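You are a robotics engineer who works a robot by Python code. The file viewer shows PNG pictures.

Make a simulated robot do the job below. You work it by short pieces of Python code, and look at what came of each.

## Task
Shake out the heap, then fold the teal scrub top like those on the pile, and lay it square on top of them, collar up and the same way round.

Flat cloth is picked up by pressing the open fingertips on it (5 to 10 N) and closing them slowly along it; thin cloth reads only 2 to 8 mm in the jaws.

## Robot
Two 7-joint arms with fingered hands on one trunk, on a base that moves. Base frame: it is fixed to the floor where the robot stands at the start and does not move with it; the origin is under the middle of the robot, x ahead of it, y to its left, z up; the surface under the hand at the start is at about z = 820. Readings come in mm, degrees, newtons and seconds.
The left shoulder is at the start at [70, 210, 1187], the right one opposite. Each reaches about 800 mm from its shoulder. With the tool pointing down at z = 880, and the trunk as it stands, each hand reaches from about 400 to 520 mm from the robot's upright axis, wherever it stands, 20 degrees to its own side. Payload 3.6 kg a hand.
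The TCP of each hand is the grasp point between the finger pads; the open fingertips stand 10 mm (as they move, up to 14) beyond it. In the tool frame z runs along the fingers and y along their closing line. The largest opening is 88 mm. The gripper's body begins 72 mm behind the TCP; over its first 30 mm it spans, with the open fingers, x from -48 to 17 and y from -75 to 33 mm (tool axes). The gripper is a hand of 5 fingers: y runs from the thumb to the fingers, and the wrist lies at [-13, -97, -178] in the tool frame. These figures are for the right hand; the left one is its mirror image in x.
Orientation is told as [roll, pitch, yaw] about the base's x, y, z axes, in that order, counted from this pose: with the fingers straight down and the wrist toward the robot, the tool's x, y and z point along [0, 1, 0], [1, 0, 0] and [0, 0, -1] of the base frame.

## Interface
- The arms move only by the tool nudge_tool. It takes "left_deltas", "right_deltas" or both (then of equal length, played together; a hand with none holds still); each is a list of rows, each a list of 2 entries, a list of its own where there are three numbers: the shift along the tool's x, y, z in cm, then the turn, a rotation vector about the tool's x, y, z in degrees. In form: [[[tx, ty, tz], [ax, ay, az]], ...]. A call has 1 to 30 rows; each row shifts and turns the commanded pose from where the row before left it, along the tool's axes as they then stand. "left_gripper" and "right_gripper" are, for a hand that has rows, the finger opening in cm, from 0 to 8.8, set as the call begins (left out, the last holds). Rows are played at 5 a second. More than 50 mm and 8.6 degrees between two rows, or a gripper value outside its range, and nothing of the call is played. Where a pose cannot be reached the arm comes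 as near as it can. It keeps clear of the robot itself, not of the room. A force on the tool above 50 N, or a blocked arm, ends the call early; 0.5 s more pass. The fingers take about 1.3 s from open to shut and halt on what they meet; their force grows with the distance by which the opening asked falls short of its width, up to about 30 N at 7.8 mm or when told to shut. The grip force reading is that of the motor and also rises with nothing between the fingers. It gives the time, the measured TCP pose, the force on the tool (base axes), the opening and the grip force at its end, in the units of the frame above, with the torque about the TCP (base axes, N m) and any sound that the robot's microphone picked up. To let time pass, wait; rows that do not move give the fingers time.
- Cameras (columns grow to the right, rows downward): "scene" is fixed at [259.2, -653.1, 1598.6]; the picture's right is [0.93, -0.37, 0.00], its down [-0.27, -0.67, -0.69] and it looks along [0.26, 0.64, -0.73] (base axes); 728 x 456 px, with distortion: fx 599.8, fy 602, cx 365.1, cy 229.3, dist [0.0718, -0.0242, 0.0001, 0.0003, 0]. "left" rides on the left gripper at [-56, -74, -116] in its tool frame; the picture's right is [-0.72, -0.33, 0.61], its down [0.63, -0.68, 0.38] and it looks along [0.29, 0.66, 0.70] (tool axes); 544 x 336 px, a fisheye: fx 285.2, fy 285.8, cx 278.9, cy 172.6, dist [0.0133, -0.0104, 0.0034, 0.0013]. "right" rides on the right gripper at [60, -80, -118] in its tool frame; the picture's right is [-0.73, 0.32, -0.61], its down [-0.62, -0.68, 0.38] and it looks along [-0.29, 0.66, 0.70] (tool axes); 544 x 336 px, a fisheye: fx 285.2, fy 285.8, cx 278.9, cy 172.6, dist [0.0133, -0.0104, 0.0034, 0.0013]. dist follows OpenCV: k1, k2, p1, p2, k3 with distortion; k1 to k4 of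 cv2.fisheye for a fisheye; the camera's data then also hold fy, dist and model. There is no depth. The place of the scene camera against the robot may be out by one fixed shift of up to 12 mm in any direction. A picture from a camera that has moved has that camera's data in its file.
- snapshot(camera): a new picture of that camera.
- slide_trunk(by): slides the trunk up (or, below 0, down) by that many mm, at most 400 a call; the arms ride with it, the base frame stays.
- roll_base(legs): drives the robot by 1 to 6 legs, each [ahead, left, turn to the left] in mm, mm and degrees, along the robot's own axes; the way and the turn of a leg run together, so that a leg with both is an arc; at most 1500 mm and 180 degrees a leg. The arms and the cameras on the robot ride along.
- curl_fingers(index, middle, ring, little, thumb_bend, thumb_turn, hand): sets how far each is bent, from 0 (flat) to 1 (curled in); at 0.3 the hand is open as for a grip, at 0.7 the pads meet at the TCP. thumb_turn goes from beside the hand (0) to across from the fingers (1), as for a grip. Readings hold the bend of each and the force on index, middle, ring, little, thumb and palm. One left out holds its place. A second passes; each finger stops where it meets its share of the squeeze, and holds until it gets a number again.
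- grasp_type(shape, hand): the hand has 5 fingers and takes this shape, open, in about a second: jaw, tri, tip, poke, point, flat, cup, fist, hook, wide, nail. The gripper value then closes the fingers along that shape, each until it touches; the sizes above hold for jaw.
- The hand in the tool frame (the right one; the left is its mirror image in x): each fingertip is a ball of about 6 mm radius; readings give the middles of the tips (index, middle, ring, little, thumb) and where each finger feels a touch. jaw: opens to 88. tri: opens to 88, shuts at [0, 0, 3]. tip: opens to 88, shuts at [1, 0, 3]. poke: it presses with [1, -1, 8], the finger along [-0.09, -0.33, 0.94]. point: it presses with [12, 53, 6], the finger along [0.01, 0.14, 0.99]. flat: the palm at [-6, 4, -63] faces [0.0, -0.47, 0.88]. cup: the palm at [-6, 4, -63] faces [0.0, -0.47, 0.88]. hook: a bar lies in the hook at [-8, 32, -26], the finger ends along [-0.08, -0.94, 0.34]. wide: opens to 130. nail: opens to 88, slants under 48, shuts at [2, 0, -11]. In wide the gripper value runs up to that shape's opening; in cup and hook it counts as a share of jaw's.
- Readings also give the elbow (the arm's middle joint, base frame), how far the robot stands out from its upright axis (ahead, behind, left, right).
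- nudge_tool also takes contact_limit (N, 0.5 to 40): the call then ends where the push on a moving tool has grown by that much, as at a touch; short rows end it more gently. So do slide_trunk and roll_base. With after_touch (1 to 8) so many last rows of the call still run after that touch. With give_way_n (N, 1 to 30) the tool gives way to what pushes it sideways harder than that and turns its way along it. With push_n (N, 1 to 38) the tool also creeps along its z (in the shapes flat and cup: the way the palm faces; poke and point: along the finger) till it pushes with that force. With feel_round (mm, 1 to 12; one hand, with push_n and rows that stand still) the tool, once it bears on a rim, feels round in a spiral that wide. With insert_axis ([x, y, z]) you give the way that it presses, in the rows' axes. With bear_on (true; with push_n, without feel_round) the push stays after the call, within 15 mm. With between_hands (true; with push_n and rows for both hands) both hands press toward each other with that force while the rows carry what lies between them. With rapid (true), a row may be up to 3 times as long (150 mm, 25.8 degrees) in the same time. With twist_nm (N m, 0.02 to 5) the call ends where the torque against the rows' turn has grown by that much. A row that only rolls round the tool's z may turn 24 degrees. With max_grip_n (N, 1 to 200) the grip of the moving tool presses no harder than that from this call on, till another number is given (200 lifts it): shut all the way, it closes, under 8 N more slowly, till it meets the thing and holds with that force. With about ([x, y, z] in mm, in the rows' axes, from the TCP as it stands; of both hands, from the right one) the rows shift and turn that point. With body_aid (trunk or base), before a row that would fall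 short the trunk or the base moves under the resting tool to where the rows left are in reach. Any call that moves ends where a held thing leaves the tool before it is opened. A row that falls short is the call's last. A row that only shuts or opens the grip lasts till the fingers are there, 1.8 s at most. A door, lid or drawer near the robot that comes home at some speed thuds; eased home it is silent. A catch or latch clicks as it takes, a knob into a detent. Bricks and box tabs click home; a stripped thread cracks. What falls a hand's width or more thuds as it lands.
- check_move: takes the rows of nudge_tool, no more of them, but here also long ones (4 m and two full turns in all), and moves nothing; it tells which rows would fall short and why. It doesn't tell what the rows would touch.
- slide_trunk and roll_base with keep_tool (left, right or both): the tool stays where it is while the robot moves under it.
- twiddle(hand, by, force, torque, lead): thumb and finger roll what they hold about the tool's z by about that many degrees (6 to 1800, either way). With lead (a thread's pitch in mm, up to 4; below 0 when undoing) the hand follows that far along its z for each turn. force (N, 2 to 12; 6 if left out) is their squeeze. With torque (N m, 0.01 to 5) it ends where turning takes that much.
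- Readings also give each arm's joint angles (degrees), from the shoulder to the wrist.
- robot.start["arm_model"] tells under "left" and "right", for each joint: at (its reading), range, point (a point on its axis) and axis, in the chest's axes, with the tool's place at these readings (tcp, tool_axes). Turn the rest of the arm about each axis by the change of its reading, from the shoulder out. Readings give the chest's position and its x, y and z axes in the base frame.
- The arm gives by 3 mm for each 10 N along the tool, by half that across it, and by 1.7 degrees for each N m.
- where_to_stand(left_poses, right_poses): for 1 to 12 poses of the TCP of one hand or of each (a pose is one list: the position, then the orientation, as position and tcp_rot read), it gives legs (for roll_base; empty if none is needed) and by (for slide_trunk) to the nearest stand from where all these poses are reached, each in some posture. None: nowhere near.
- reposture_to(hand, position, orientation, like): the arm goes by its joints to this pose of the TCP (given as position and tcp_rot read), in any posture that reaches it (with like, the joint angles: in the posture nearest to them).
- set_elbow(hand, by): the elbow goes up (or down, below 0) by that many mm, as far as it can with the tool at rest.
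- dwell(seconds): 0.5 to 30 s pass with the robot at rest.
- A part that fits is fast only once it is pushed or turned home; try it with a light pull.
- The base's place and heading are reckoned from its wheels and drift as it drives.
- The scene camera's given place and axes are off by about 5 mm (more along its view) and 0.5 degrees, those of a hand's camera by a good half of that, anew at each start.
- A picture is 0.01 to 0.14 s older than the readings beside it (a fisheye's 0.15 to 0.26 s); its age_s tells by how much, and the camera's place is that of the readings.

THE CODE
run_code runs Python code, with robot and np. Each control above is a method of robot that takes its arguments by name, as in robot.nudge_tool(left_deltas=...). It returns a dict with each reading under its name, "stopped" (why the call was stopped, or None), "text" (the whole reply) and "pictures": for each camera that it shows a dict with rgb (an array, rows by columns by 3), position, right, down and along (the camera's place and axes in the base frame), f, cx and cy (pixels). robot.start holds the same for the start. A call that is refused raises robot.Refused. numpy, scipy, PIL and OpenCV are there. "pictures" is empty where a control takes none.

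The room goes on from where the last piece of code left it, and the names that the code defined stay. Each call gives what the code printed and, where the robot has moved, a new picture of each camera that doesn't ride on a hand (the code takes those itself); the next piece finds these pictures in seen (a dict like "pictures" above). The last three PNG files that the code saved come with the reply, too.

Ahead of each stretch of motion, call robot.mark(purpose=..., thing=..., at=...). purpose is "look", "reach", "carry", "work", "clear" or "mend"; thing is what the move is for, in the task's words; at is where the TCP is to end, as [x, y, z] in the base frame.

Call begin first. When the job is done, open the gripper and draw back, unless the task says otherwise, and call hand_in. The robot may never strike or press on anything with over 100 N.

Request:
begin()

```text
The code runs in /workdir/runs/start0.
t: 0.0
left_position: [567.4, -39.8, 1117.9]
left_tcp_rot: [0.3, 0.0, 0.2]
left_ft_force: [0.0, 0.0, 0.0]
left_wrist_torque: [0.0, 0.0, 0.0]
left_gripper_width: 87.6
left_gripper_force: 0.1
left_shape: jaw
left_bend: [0.3, 0.3, 0.3, 0.3, 0.3, 0.97]
left_finger forces: [0.0, 0.0, 0.0, 0.1, 0.0, 0.0]
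left_fingertips: [[-4.9, 47.6, 2.6], [8.8, 50.2, 2.9], [23.0, 49.8, 0.4], [35.9, 47.5, -16.0], [-0.7, -50.0, 1.5]]
left_joint angles: [109.1, 12.0, -94.7, 86.4, 72.7, -81.0, 76.6]
left_elbow: [360.0, 246.0, 1285.0]
right_position: [308.8, -477.6, 1097.3]
right_tcp_rot: [0.1, 0.0, 0.0]
right_ft_force: [0.0, 0.0, 0.0]
right_wrist_torque: [0.0, 0.0, 0.0]
right_gripper_width: 87.6
right_gripper_force: 0.0
right_shape: jaw
right_bend: [0.3, 0.3, 0.3, 0.3, 0.3, 0.97]
right_finger forces: [0.1, 0.0, 0.0, 0.1, 0.0, 0.0]
right_fingertips: [[5.1, 48.9, 1.5], [-8.9, 49.6, 3.1], [-23.2, 49.8, -0.1], [-37.0, 47.9, -16.0], [0.3, -50.0, 0.3]]
right_joint angles: [-66.4, 60.1, 95.4, 125.9, 91.8, -80.9, 6.2]
right_elbow: [-48.0, -491.0, 1138.0]
trunk travel left (down, up): [-722.0, 217.0]
robot x, y, heading: [0.2, 2.1, -0.1]
stands out: [630.0, 270.0, 300.0, 560.0]
chest position: [2.2, -2.0, 1186.6]
chest axes: [[1.0, 0.0, -0.0019], [0.0, 1.0, 0.0017], [0.0019, -0.0017, 1.0]]
at 0 s; pictures: scene
```

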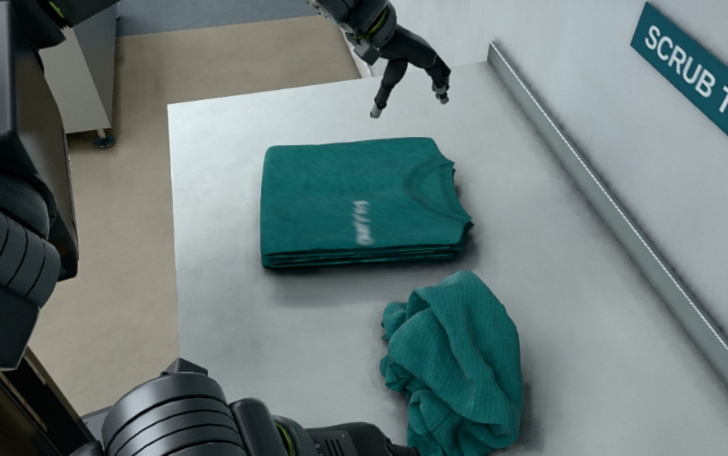

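```python
from PIL import Image
import cv2, os
print(robot.start.keys())
print(robot.start["arm_model"])
P={}
for c in ["scene","left","right"]:
    r=robot.snapshot(camera=c)
    print(r.keys())
    p=r["pictures"][c]; P[c]=p
    print({k:v for k,v in p.items() if k!="rgb"})
    im=Image.fromarray(p["rgb"]); im=im.resize((im.width*2,im.height*2),Image.LANCZOS); im.save(f"{c}0.png")
```

```text
dict_keys(['stopped', 'text', 't', 'left_position', 'left_tcp_rot', 'left_ft_force', 'left_wrist_torque', 'left_gripper_width', 'left_gripper_force', 'left_shape', 'left_bend', 'left_finger forces', 'left_fingertips', 'left_joint angles', 'left_elbow', 'right_position', 'right_tcp_rot', 'right_ft_force', 'right_wrist_torque', 'right_gripper_width', 'right_gripper_force', 'right_shape', 'right_bend', 'right_finger forces', 'right_fingertips', 'right_joint angles', 'right_elbow', 'trunk travel left (down, up)', 'robot x, y, heading', 'stands out', 'chest position', 'chest axes', 'pictures', 'arm_model'])
{'left': {'at': [109.09, 11.98, -94.7, 86.38, 72.71, -80.97, 76.56], 'range': [[-66.0, 170.0], [-23.0, 147.0], [-147.0, 147.0], [2.0, 144.0], [-164.0, 164.0], [-81.0, 81.0], [-172.0, 172.0]], 'point': [[67.8, 144.4, 0.0], [67.8, 212.3, -0.1], [152.8, 231.4, 29.5], [357.7, 247.8, 98.2], [410.2, 166.2, 108.8], [465.7, -23.9, 111.2], [499.0, -23.8, 67.4]], 'axis': [[0.0, -1.0, 0.0017], [-0.3288, 0.0016, 0.9444], [-0.9238, -0.2082, -0.3212], [0.3116, 0.0786, -0.947], [-0.2803, 0.9598, -0.0125], [-0.7743, -0.2338, -0.5881], [-0.6043, -0.0026, 0.7967]], 'slides': [False, False, False, False, False, False, False], 'tcp': [563.2, -36.0, -66.3], 'tool_axes': [[-0.0027, 1.0, 0.0012], [1.0, 0.0027, 0.0032], [0.0032, 0.0012, -1.0]]}, 'right': {'at': [-66.43, 60.09, 95.38, 125.92, 91.76, -80.91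, 6.17], 'range': [[-66.0, 170.0], [-23.0, 147.0], [-147.0, 147.0], [2.0, 144.0], [-164.0, 164.0], [-81.0, 81.0], [-172.0, 172.0]], 'point': [[67.8, -140.4, 0.5], [67.8, -208.3, 0.6], [25.8, -288.1, -17.7], [-50.4, -488.7, -47.7], [33.5, -507.6, -1.5], [207.2, -486.4, 91.1], [240.5, -486.4, 47.3]], 'axis': [[0.0, -1.0, 0.0017], [-0.4016, 0.0015, 0.9158], [-0.4566, -0.8672, -0.1988], [-0.4743, 0.0482, 0.8791], [0.8774, 0.1074, 0.4675], [0.0864, -0.9941, 0.0662], [0.6045, -0.0005, -0.7966]], 'slides': [False, False, False, False, False, False, False], 'tcp': [304.7, -473.9, -86.4], 'tool_axes': [[-0.0008, 1.0, -0.0013], [1.0, 0.0008, 0.0034], [0.0034, -0.0013, -1.0]]}}
dict_keys(['stopped', 'text', 'taken', 'pictures'])
{'position': array([ 259.2, -653.1, 1598.6]), 'right': array([ 0.9286, -0.3712,  0.    ]), 'down': array([-0.2694, -0.6739, -0.688 ]), 'along': array([ 0.2554,  0.6388, -0.7257]), 'f': 599.8, 'cx': 365.1, 'cy': 229.3, 'fy': 602.0, 'dist': array([ 0.0718, -0.0242,  0.0001,  0.0003,  0.    ]), 'model': 'radial', 'age_s': 0.085}
dict_keys(['stopped', 'text', 'taken', 'pictures'])
{'position': array([ 494.1,  -96.2, 1233.4]), 'right': array([-0.3233, -0.7236, -0.6098]), 'down': array([-0.6798,  0.6259, -0.3823]), 'along': array([ 0.6583,  0.291 , -0.6942]), 'f': 285.2, 'cx': 278.9, 'cy': 172.6, 'fy': 285.8, 'dist': array([ 0.0133, -0.0104,  0.0034,  0.0013]), 'model': 'fisheye', 'age_s': 0.177}
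dict_keys(['stopped', 'text', 'taken', 'pictures'])
{'position': array([ 230.3, -418.5, 1216.6]), 'right': array([ 0.3233, -0.7265,  0.6063]), 'down': array([-0.6814, -0.6234, -0.3834]), 'along': array([ 0.6566, -0.2892, -0.6967]), 'f': 285.2, 'cx': 278.9, 'cy': 172.6, 'fy': 285.8, 'dist': array([ 0.0133, -0.0104,  0.0034,  0.0013]), 'model': 'fisheye', 'age_s': 0.211}
at 0 s; pictures: scene0.png, left0.png, right0.png
```

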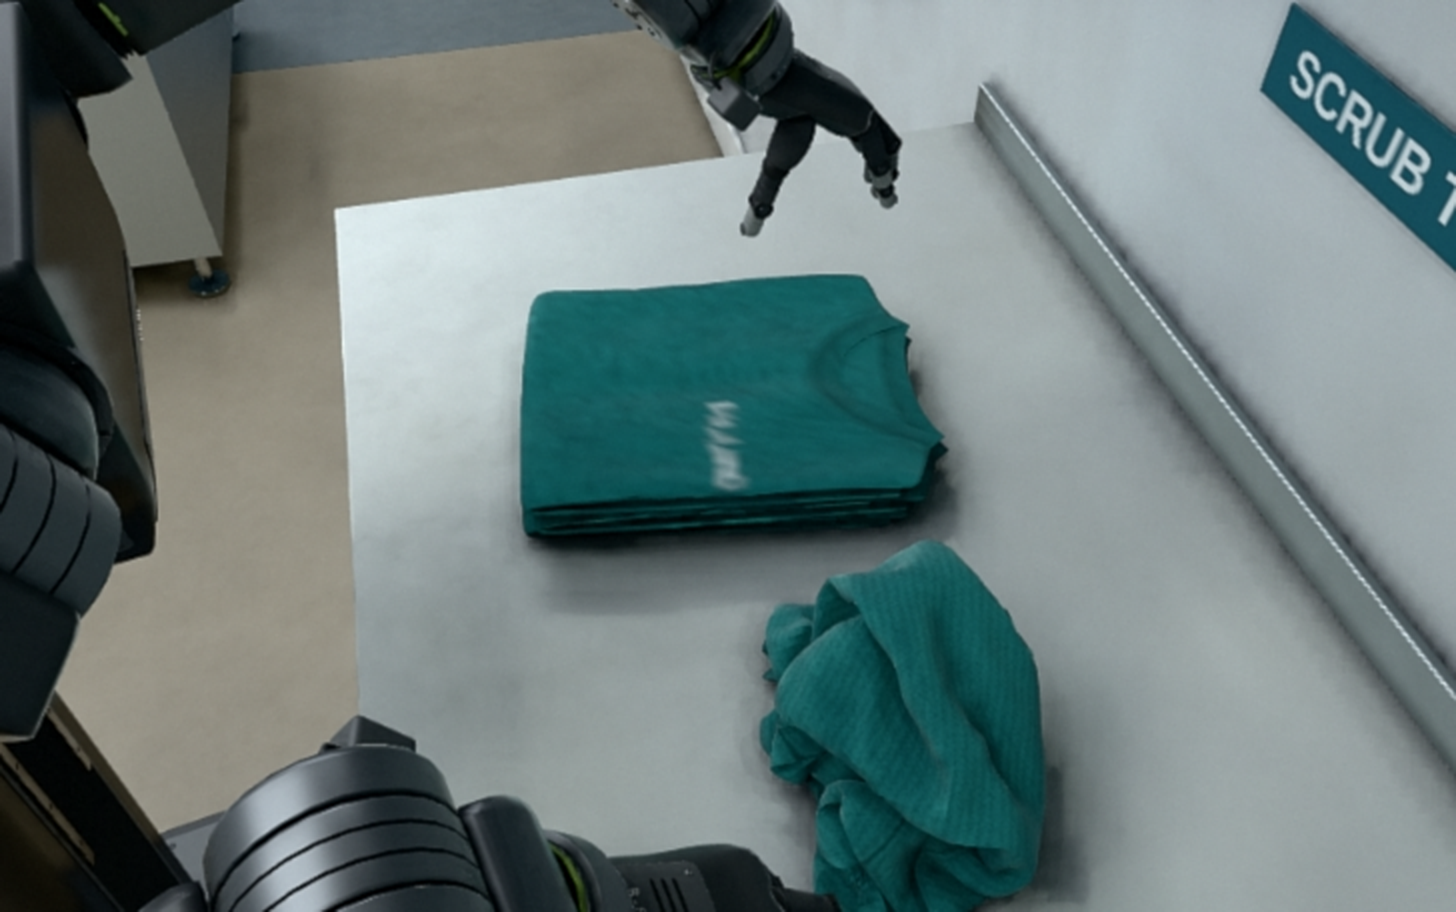

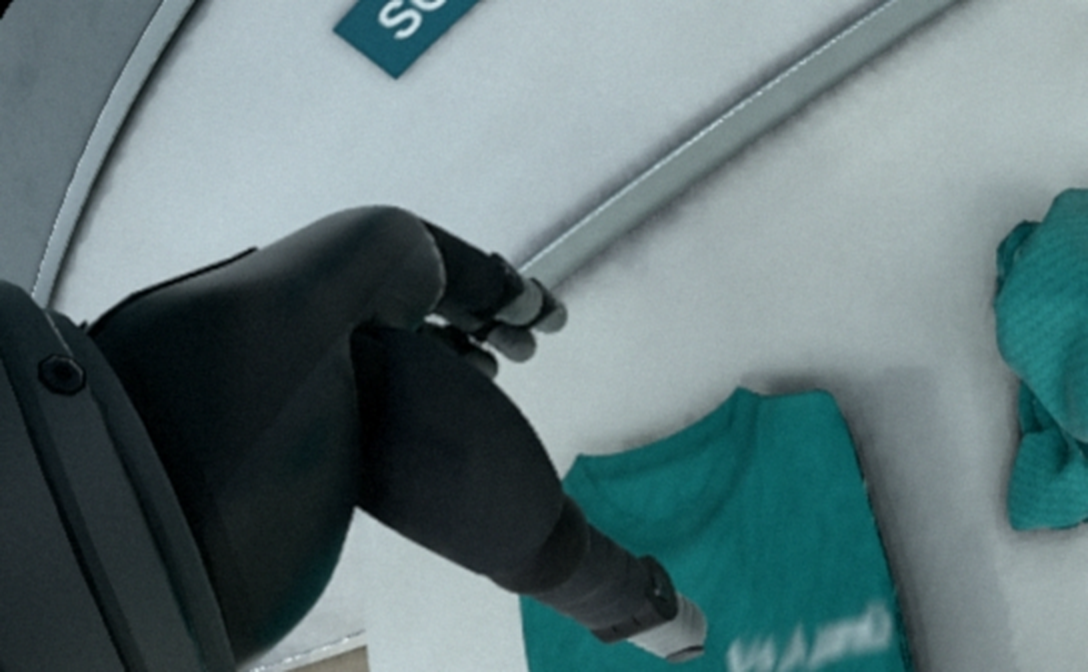

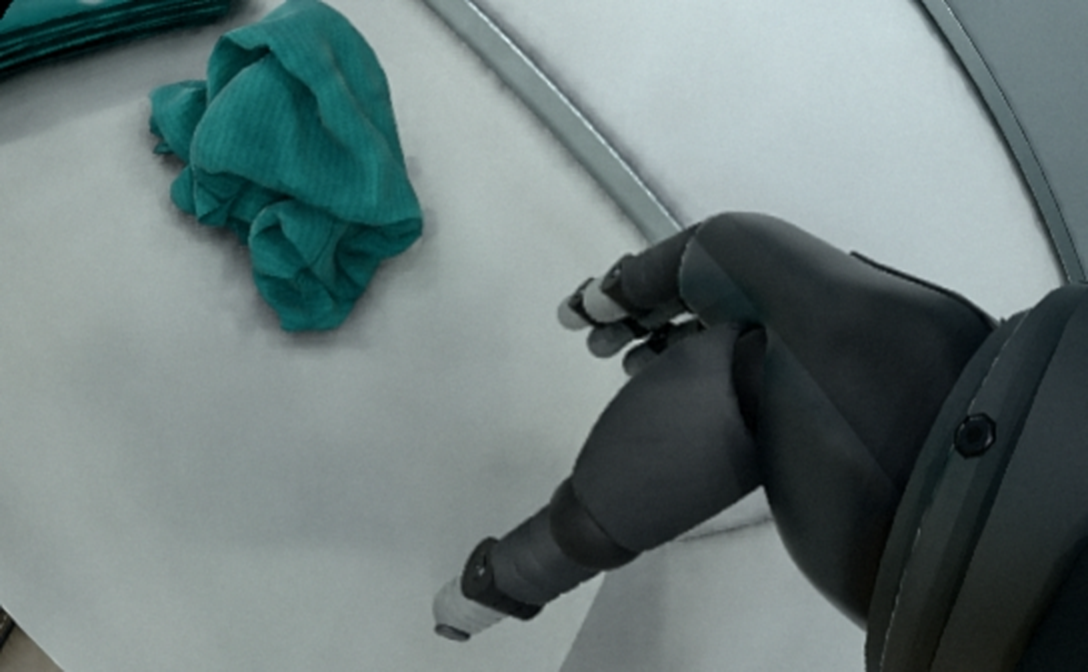

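```python
from PIL import Image, ImageDraw
def KD(p):
    K=np.array([[p['f'],0,p['cx']],[0,p['fy'],p['cy']],[0,0,1.]]); return K,np.array(p['dist'],float)
def RW(p): return np.array([p['right'],p['down'],p['along']],float)
def proj(p,X):
    X=np.atleast_2d(np.array(X,float)); C=(X-p['position'])@RW(p).T
    K,D=KD(p)
    if p['model']=='fisheye':
        r=np.hypot(C[:,0],C[:,1]); th=np.arctan2(r,C[:,2])
        td=th*(1+D[0]*th**2+D[1]*th**4+D[2]*th**6+D[3]*th**8)
        s=td/np.maximum(r,1e-9)
        return np.stack([K[0,0]*C[:,0]*s+K[0,2],K[1,1]*C[:,1]*s+K[1,2]],1)
    z=np.maximum(C[:,2],1e-3)
    x=C[:,0]/z;y=C[:,1]/z;r2=x*x+y*y
    r2c=np.minimum(r2,1.5)
    f=1+D[0]*r2c+D[1]*r2c**2+D[4]*r2c**3
    xd=x*f+2*D[2]*x*y+D[3]*(r2+2*x*x); yd=y*f+D[2]*(r2+2*y*y)+2*D[3]*x*y
    return np.stack([K[0,0]*xd+K[0,2],K[1,1]*yd+K[1,2]],1)
def ray(p,uv):
    uv=np.atleast_2d(np.array(uv,float)); K,D=KD(p)
    if p['model']=='fisheye':
        x=(uv[:,0]-K[0,2])/K[0,0]; y=(uv[:,1]-K[1,2])/K[1,1]; td=np.hypot(x,y); th=td.copy()
        for i in range(20): th=td/(1+D[0]*th**2+D[1]*th**4+D[2]*th**6+D[3]*th**8)
        s=np.sin(th)/np.maximum(td,1e-9); d=np.stack([x*s,y*s,np.cos(th)],1)
    else:
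        n=cv2.undistortPoints(uv.reshape(-1,1,2),K,D).reshape(-1,2); d=np.c_[n,np.ones(len(n))]
    d=d@RW(p); return d/np.linalg.norm(d,axis=1,keepdims=True)
def onz(p,uv,z=820):
    d=ray(p,uv); t=(z-p['position'][2])/d[:,2]; return p['position']+d*t[:,None]
def tri(obs):
    A=np.zeros((3,3));b=np.zeros(3);L=[]
    for p,uv in obs:
        d=ray(p,uv)[0]; M=np.eye(3)-np.outer(d,d); A+=M;b+=M@p['position'];L.append((M,p['position']))
    X=np.linalg.solve(A,b); return X,[float(np.linalg.norm(M@(X-c))) for M,c in L]
def top(p,z=820,xr=(150,1000),yr=(-1000,600),s=0.8,name=None,grid=100):
    # robot's view: up=+x, left=+y
    W=int((yr[1]-yr[0])*s);H=int((xr[1]-xr[0])*s)
    yy,xx=np.meshgrid(yr[1]-np.arange(W)/s,xr[1]-np.arange(H)/s)
    uv=proj(p,np.stack([xx.ravel(),yy.ravel(),np.full(xx.size,z)],1)).astype(np.float32)
    im=cv2.remap(p['rgb'],uv[:,0].reshape(H,W),uv[:,1].reshape(H,W),cv2.INTER_CUBIC)
    im=Image.fromarray(im);d=ImageDraw.Draw(im,'RGBA')
    if grid:
        for x in range(int(np.ceil(xr[0]/grid))*grid,xr[1],grid):
            v=(xr[1]-x)*s; d.line([(0,v),(W,v)],fill=(255,255,0,60)); d.text((2,v),str(x),fill=(255,60,60,255))
        for y in range(int(np.ceil(yr[0]/grid))*grid,yr[1],grid):
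            u=(yr[1]-y)*s; d.line([(u,0),(u,H)],fill=(255,255,0,60)); d.text((u+2,2),str(y),fill=(255,60,60,255))
    if name: im.save(name)
    return im
for c in P: top(P[c],name=f"top_{c}.png")
S=P['scene']
print(onz(S,np.array([[336,209],[360,716],[975,122]])/2))
```

```text
[[ 270.52404309  543.14061001  820.        ]
 [ 182.70317257 -108.44828793  820.        ]
 [1013.23028661  439.384994    820.        ]]
at 0 s; pictures: top_scene.png, top_left.png, top_right.png
```

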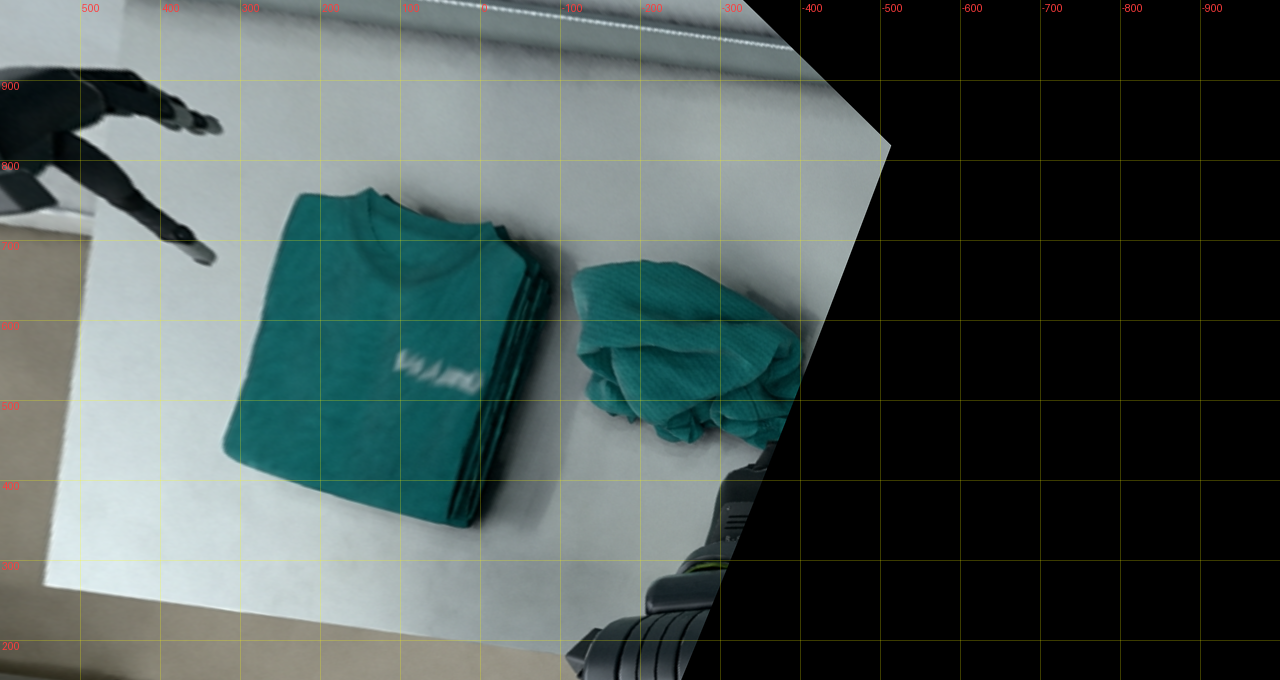

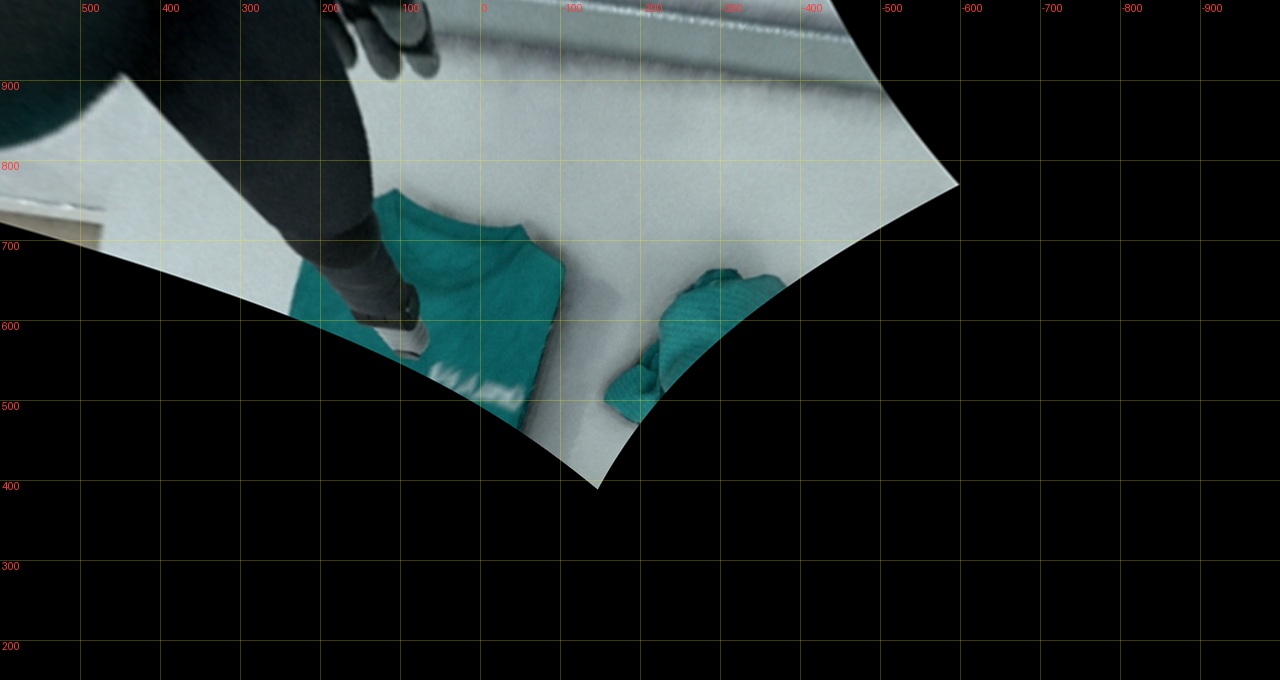

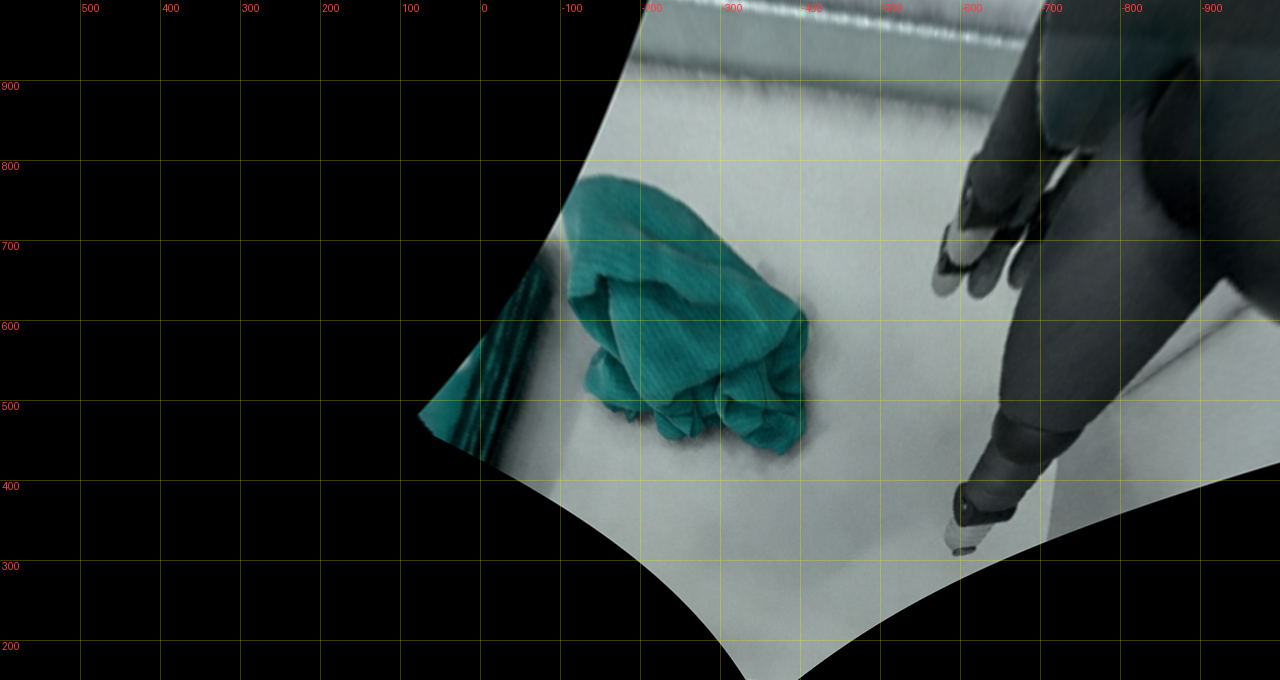

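```python
def snap(c,n=4):
    ps=[robot.snapshot(camera=c)["pictures"][c] for i in range(n)]
    p=dict(ps[-1]); p['rgb']=np.mean([q['rgb'].astype(float) for q in ps],0).round().astype(np.uint8); return p
def zoom(p,box,k=4,name=None,gain=1.0,gamma=1.0,ticks=20):
    a=p['rgb'].astype(float)/255
    a=np.clip(a*gain,0,1)**gamma
    im=Image.fromarray((a*255).astype(np.uint8)).crop(box); im=im.resize((int(im.width*k),int(im.height*k)),Image.BICUBIC)
    d=ImageDraw.Draw(im)
    if ticks:
        for u in range(int(np.ceil(box[0]/ticks))*ticks,box[2],ticks):
            x=(u-box[0]+.5)*k; d.line([(x,0),(x,6)],fill=(255,0,0)); d.text((x+2,6),str(u),fill=(255,0,0))
        for v in range(int(np.ceil(box[1]/ticks))*ticks,box[3],ticks):
            y=(v-box[1]+.5)*k; d.line([(0,y),(6,y)],fill=(255,0,0)); d.text((8,y-4),str(v),fill=(255,0,0))
    if name: im.save(name)
    return im
P0={c:snap(c,6) for c in P}
zoom(P0['scene'],(360,260,540,456),5,'a.png',1.5,0.9)
zoom(P0['right'],(60,0,230,175),6,'b.png',1.5,0.9)
zoom(P0['scene'],(250,125,490,285),5,'c.png',1.5,0.8)
```

```text
at 0 s; pictures: a.png, b.png, c.png
```

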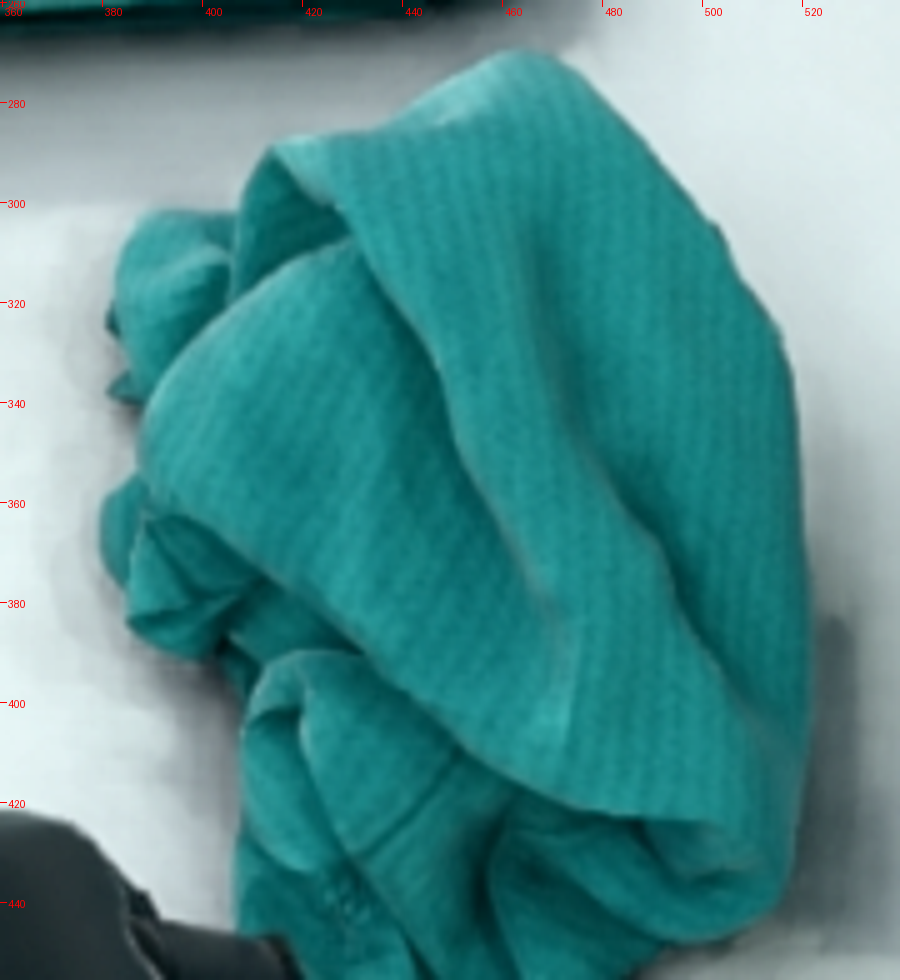

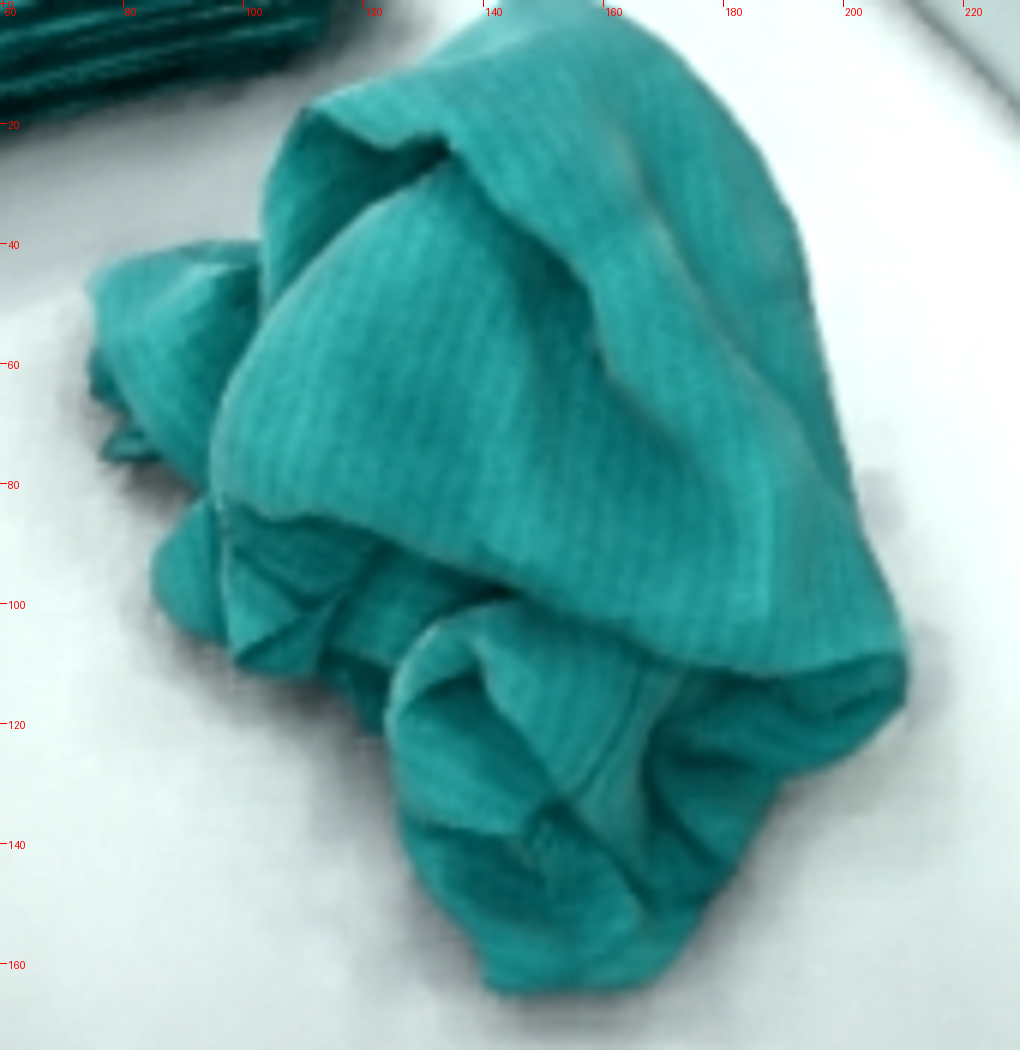

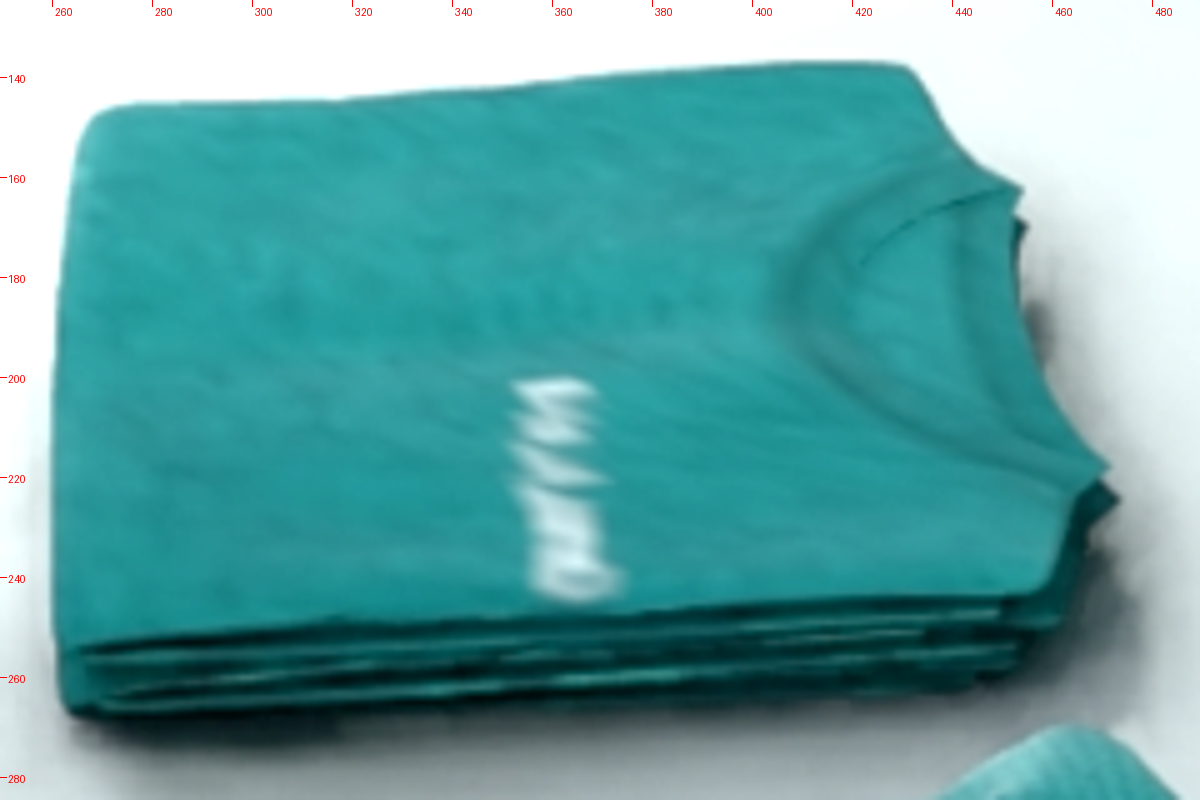

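```python
S,L,R=P0['scene'],P0['left'],P0['right']
print('collarL',tri([(S,(453.5,162)),(L,(288.7,227.3))]))
print('collarR',tri([(S,(471,217.7)),(L,(370.3,193.3))]))
print('shoulderR',tri([(S,(458,241)),(L,(414,196))]))
for nm,a,b in [('hood tip',(413.5,289),(111,17.5)),('fold',(430,307),(133,24)),('pt',(389,362),(96.5,82)),('pt2',(385,383),(99,109.5)),('sleeve',(419.5,396),(138,107)),('seam',(429,434),(153,133)),('tipL',(381,337),(76,75)),('x',(471,412),(186,103))]:
    print(nm,tri([(S,a),(R,b)]))
for z in (855,860,865):
    print(z,onz(S,[(266,147),(431,138),(459,242),(261,254),(453.5,162),(471,217.7)],z).round())
top(S,z=860,xr=(300,800),yr=(-150,350),s=2,name='a.png',grid=50)
```

```text
collarL (array([726.37605932,  77.84362505, 878.81907449]), [0.6844883014505284, 0.6844883014506555])
collarR (array([688.43000207, -58.4557231 , 875.7088556 ]), [0.9614865523703584, 0.961486552370376])
shoulderR (array([ 639.12173732, -104.37689358,  885.02149618]), [0.21675660945321956, 0.21675660945325398])
hood tip (array([ 513.86220356, -198.11341823,  932.64236555]), [0.15429696800414766, 0.15429696800427004])
fold (array([ 516.31953517, -240.7360405 ,  947.17850146]), [2.4085821742138034, 2.4085821742138376])
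pt (array([ 453.3064181 , -252.89774516,  873.16951988]), [5.598510610378285, 5.598510610378217])
pt2 (array([ 441.10744025, -272.51839535,  845.31393101]), [0.25172744542044984, 0.2517274454204948])
sleeve (array([ 468.45316977, -321.38773725,  876.57525411]), [0.4300376704760624, 0.43003767047608177])
seam (array([ 464.0313944 , -362.40518267,  855.90595866]), [1.954119975165711, 1.9541199751655702])
tipL (array([ 471.27265555, -187.27314917,  822.95963653]), [0.6824727334046404, 0.682472733404796])
x (array([ 513.34653042, -372.36985462,  897.96315621]), [2.039568916737524, 2.0395689167375735])
855 [[423. 279. 855.]
 [735. 184. 855.]
 [656. -84. 855.]
 [342.  13. 855.]
 [743. 102. 855.]
 [702. -41. 855.]]
860 [[422. 272. 860.]
 [732. 179. 860.]
 [653. -88. 860.]
 [341.   9. 860.]
 [739.  97. 860.]
 [699. -45. 860.]]
865 [[421. 266. 865.]
 [729. 173. 865.]
 [651. -92. 865.]
 [340.   4. 865.]
 [736.  92. 865.]
 [696. -49. 865.]]
at 0 s; pictures: a.png
```

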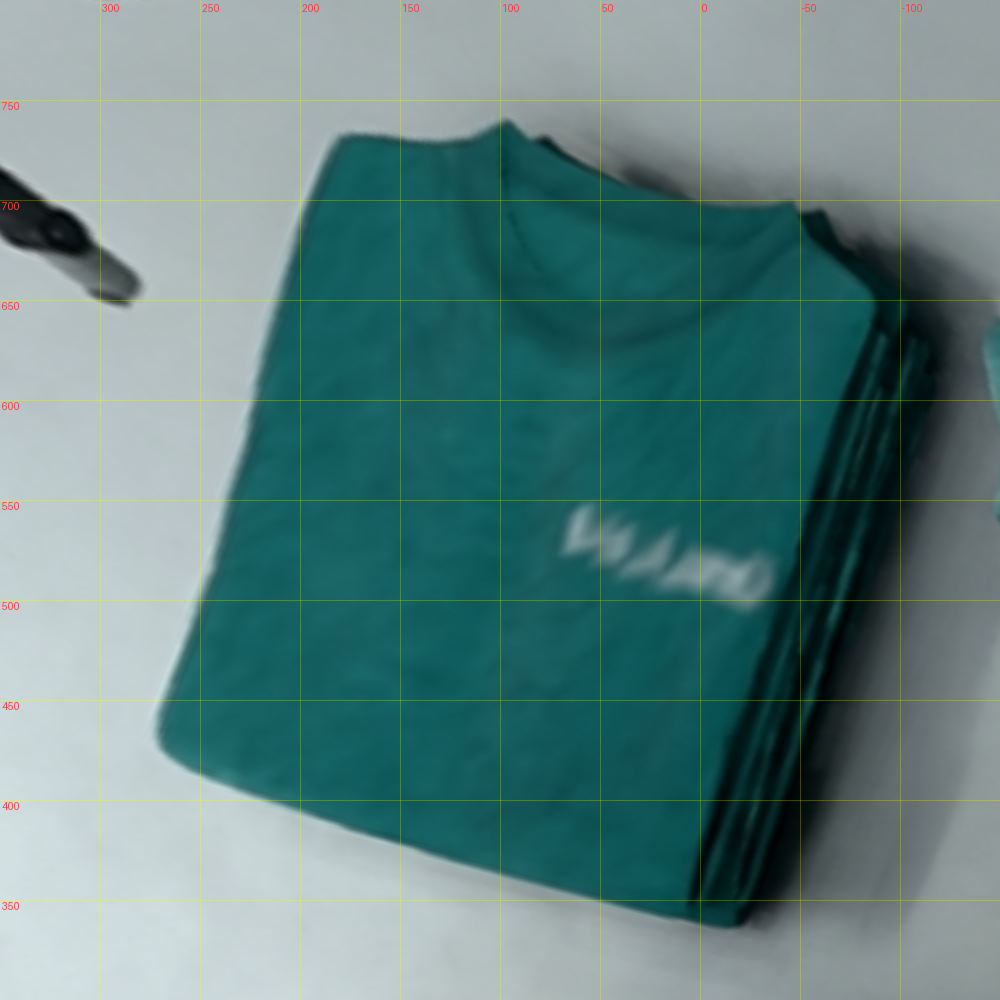

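```python
import time
from scipy.spatial.transform import Rotation as Rot, Slerp
from scipy.optimize import least_squares
R0=np.array([[0,1,0],[1,0,0],[0,0,-1.]]).T
def RPY(r,p,y): return Rot.from_euler('xyz',[r,p,y],degrees=True).as_matrix()@R0
def toRPY(R): return Rot.from_matrix(R@R0.T).as_euler('xyz',degrees=True)
AM=robot.start['arm_model']
def rotm(a,t):
    K=np.array([[0,-a[2],a[1]],[a[2],0,-a[0]],[-a[1],a[0],0]]); return np.eye(3)+np.sin(t)*K+(1-np.cos(t))*K@K
AX={h:np.array(AM[h]['axis'])/np.linalg.norm(AM[h]['axis'],axis=1,keepdims=True) for h in AM}
PT={h:np.array(AM[h]['point']) for h in AM}
def fk(h,q,pts=False):
    m=AM[h];R=np.eye(3);t=np.zeros(3);PP=[]
    for i in range(7):
        PP.append(R@PT[h][i]+t)
        Ri=rotm(AX[h][i],np.radians(q[i]-m['at'][i])); t=t+R@(PT[h][i]-Ri@PT[h][i]); R=R@Ri
    p=R@np.array(m['tcp'])+t; Rt=R@np.array(m['tool_axes']).T
    return (p,Rt,np.array(PP)) if pts else (p,Rt)
def ik(h,p,R,chest,head=0,q0=None,n=6,seed=0,marg=2):
    Rc=rotm([0,0,1],np.radians(head)); pl=Rc.T@(np.array(p)-chest); Rl=Rc.T@R
    rg=np.array(AM[h]['range']);lo=rg[:,0]+marg;hi=rg[:,1]-marg;mid=(lo+hi)/2
    rs=np.random.RandomState(seed);best=None
    for k in range(n):
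        qs=np.clip(q0,lo+.01,hi-.01) if (k==0 and q0 is not None) else lo+(hi-lo)*(0.2+0.6*rs.rand(7))
        def f(q):
            a,B=fk(h,q); return np.r_[a-pl,Rot.from_matrix(B@Rl.T).as_rotvec()*200,0.5*((q-mid)/(hi-lo)*2)**3]
        s=least_squares(f,qs,bounds=(lo,hi),max_nfev=60); e=np.linalg.norm(s.fun[:6])
        if best is None or e<best[0]: best=(e,s.x)
        if e<0.5: break
    return best
TH=np.radians(-7.7); U=np.array([np.cos(TH),np.sin(TH),0]); V=np.array([-np.sin(TH),np.cos(TH),0]); Z=np.array([0,0,1.])
def uvz(X): X=np.array(X); return np.stack([X@U,X@V,X@Z],-1)
def W(u,v,z): return u*U+v*V+z*Z
print('edge',uvz(onz(R,[(302,288),(281,335)])).round(), uvz(onz(R,[(0,305),(31,335)])).round())
print('scene',uvz(onz(S,np.array([[336,209],[360,716],[975,122],[1455,770]])/2)).round())
for uv in [(342,270),(384,260)]:
    d=ray(R,uv)[0]; t=(960-R['position']@U)/(d@U); print(uvz(R['position']+t*d).round())
zoom(R,(230,200,460,336),5,'a.png',1.3,1)
print('pile',uvz(onz(S,[(266,147),(431,138),(459,242),(261,254),(453.5,162),(471,217.7)],880)).round())
```

```text
edge [[ 516. -658.  820.]
 [ 419. -662.  820.]] [[ 191. -311.  820.]
 [ 194. -363.  820.]]
scene [[ 195.  574.  820.]
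 [ 196.  -83.  820.]
 [ 945.  571.  820.]
 [ 945. -312.  820.]]
[  960. -1104.   401.]
[  960. -1103.   621.]
pile [[381. 301. 880.]
 [692. 251. 880.]
 [651. -16. 880.]
 [337.  36. 880.]
 [710. 174. 880.]
 [689.  31. 880.]]
at 0 s; pictures: a.png
```

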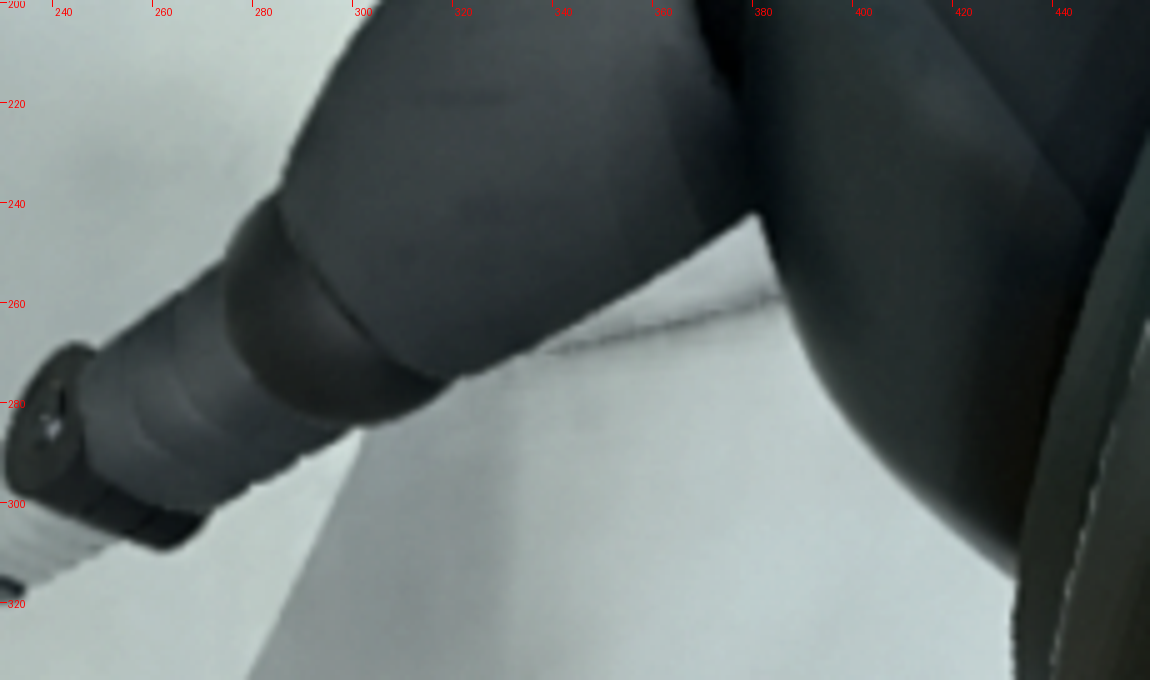

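```python
from scipy.interpolate import PchipInterpolator
st=dict(robot.start)
def pose(h): return np.array(st[h+'_position'],float),RPY(*st[h+'_tcp_rot'])
def show(r=None,hs=('left','right')):
    r=r or st
    print('t',r.get('t'),'stopped',r.get('stopped'),'base',r.get('robot x, y, heading'),'chest',r.get('chest position'))
    for h in hs:
        print(' ',h,r[h+'_position'],'uvz',uvz(r[h+'_position']).round(),r[h+'_tcp_rot'],'F',r[h+'_ft_force'],'w',r[h+'_gripper_width'],'g',r[h+'_gripper_force'],'ff',r[h+'_finger forces'],'\n     q',r[h+'_joint angles'],'el',r[h+'_elbow'])
    ex=[l for l in r['text'].split('\n') if not any(l.startswith(k) for k in ('left_','right_','t:','trunk travel','robot x','stands out','chest '))]
    if ex: print('  >>',' | '.join(ex))
def upd(r):
    global st
    st={**st,**r}; return r
def asR(o): o=np.array(o,float); return o if o.shape==(3,3) else RPY(*o)
def dense(h,wps,n=60,start=None,smooth=True):
    p0,Rr=start if start is not None else pose(h)
    Ps=[p0];Rs=[Rr]
    for w in wps:
        Ps.append(np.array(w[0],float) if w[0] is not None else Ps[-1]); Rs.append(asR(w[1]) if len(w)>1 and w[1] is not None else Rs[-1])
    k=np.arange(len(Ps)); 
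    f=PchipInterpolator(k,np.array(Ps)) if smooth and len(Ps)>2 else (lambda s:np.stack([np.interp(s,k,np.array(Ps)[:,i]) for i in range(3)],-1))
    sl=Slerp(k,Rot.from_matrix(np.array(Rs)))
    return f,sl,len(Ps)-1
def plan(left=None,right=None,step=40,astep=7.5,ease=True,smooth=True,starts={}):
    H={h:dense(h,w,start=starts.get(h),smooth=smooth) for h,w in (('left',left),('right',right)) if w}
    s=np.linspace(0,1,601); c=np.zeros(600)
    for h,(f,sl,m) in H.items():
        p=f(s*m); r=sl(s*m)
        c=np.maximum(c,np.maximum(np.linalg.norm(np.diff(p,axis=0),axis=1)/step,np.degrees((r[:-1].inv()*r[1:]).magnitude())/astep))
    C=np.r_[0,np.cumsum(c+1e-9)]; T=C[-1]
    if ease and T>2:
        n=int(np.ceil(T+1.0)); w=np.ones(n); w[0]=w[-1]=0.5
    else:
        n=max(1,int(np.ceil(T))); w=np.ones(n)
    ss=np.interp(np.r_[0,np.cumsum(w)]/w.sum()*T,C,s)
    out={};poses={}
    for h,(f,sl,m) in H.items():
        p=f(ss*m); Rm=sl(np.clip(ss*m,0,m)).as_matrix(); poses[h]=(p,Rm)
        out[h]=torows(p,Rm)
    return out,poses
def torows(p,Rm):
    return [[(Rm[i].T@(p[i+1]-p[i])/10).round(4).tolist(),np.degrees(Rot.from_matrix(Rm[i].T@Rm[i+1]).as_rotvec()).round(4).tolist()] for i in range(len(p)-1)]
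def chk(left=None,right=None,**k):
    rows,_=plan(left,right,**k); n=len(next(iter(rows.values())))
    if n>30: rows,_=plan(left,right,**{**k,'step':k.get('step',40)*n/28,'astep':k.get('astep',7.5)*n/28})
    r=robot.check_move(**{h+'_deltas':v for h,v in rows.items()}); print(n,'rows:',r['text']); return r
def play(rows,lg=None,rg=None,quiet=False,**kw):
    n=len(next(iter(rows.values())))
    for i in range(0,n,30):
        a={h+'_deltas':v[i:i+30] for h,v in rows.items()}
        if lg is not None and i==0: a['left_gripper']=lg
        if rg is not None and i==0: a['right_gripper']=rg
        r=upd(robot.nudge_tool(**a,**kw))
        if r['stopped']: break
    if not quiet: show(r,tuple(rows))
    return r
def go(left=None,right=None,lg=None,rg=None,step=40,astep=7.5,ease=True,smooth=True,quiet=False,**kw):
    rows,_=plan(left,right,step,astep,ease,smooth)
    return play(rows,lg,rg,quiet,**kw)
ZR=[[0,0,0],[0,0,0]]
CAM={'left':(np.array([-56,-74,-116.]),np.array([[-0.72,-0.33,0.61],[0.63,-0.68,0.38],[0.29,0.66,0.70]])),
     'right':(np.array([60,-80,-118.]),np.array([[-0.73,0.32,-0.61],[-0.62,-0.68,0.38],[-0.29,0.66,0.70]]))}
def vcam(h,p,Rm):
    Rm=asR(Rm); c=dict(P0[h]); c['position']=np.array(p)+Rm@CAM[h][0]; A=CAM[h][1]@Rm.T; c['right'],c['down'],c['along']=A; return c
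chk(right=[([440,-375,1000],[0,0,0])])
chk(right=[([440,-375,1000],[0,0,0]),([470,-340,880],[0,0,0]),([470,-320,1200],[0,-40,10]),([480,-250,1550],[0,-90,20])])
print(proj(vcam('right',[440,-375,1000],[0,0,0]),[[468,-321,877],[464,-362,856],[441,-272,845],[513,-198,932],[471,-187,823]]).round())
```

```text
6 rows: every row is in reach
right fingertips at the last pose, as now bent (base frame): [[488.0, -369.0, 999.0], [489.0, -383.0, 998.0], [489.0, -397.0, 1001.0], [487.0, -410.0, 1017.0], [389.0, -374.0, 1000.0]]
27 rows: every row is in reach
right fingertips at the last pose, as now bent (base frame): [[479.0, -243.0, 1600.0], [484.0, -256.0, 1601.0], [486.0, -270.0, 1601.0], [476.0, -288.0, 1599.0], [479.0, -248.0, 1501.0]]
[[159. 197.]
 [185. 232.]
 [ 97. 196.]
 [103.  48.]
 [ 58. 133.]]
at 0 s; pictures: scene
```

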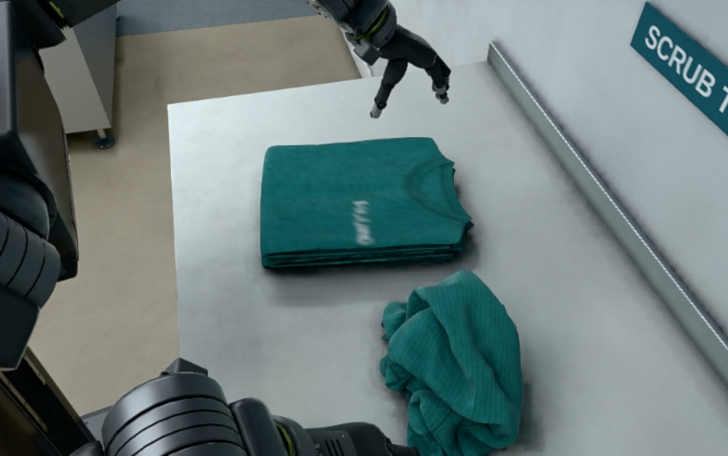

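```python
robot.mark(purpose="reach",thing="the heap (teal scrub top)",at=[468,-335,870])
go(right=[([430,-385,990],[0,0,0])])
R1=snap('right'); zoom(R1,(0,0,330,336),3.2,'a.png',1.4,0.9)
zoom(R1,(60,130,260,300),6,'b.png',1.6,0.9)
```

```text
t 2.5 stopped None base [0.2, 2.1, -0.1] chest [2.8, -1.9, 1185.4]
  right [429.5, -383.9, 990.8] uvz [ 477. -323.  991.] [0.2, 0.1, 0.0] F [0.0, 0.0, 0.0] w 87.8 g 0.0 ff [0.0, 0.1, 0.0, 0.0, 0.0, 0.1] 
     q [-48.0, 81.3, 48.4, 126.9, 65.3, -61.9, 34.7] el [64.0, -517.0, 1154.0]
  >> right joints allow a turn about the tool's z of: [130.0, -120.0]
at 2 s; pictures: scene, a.png, b.png
```

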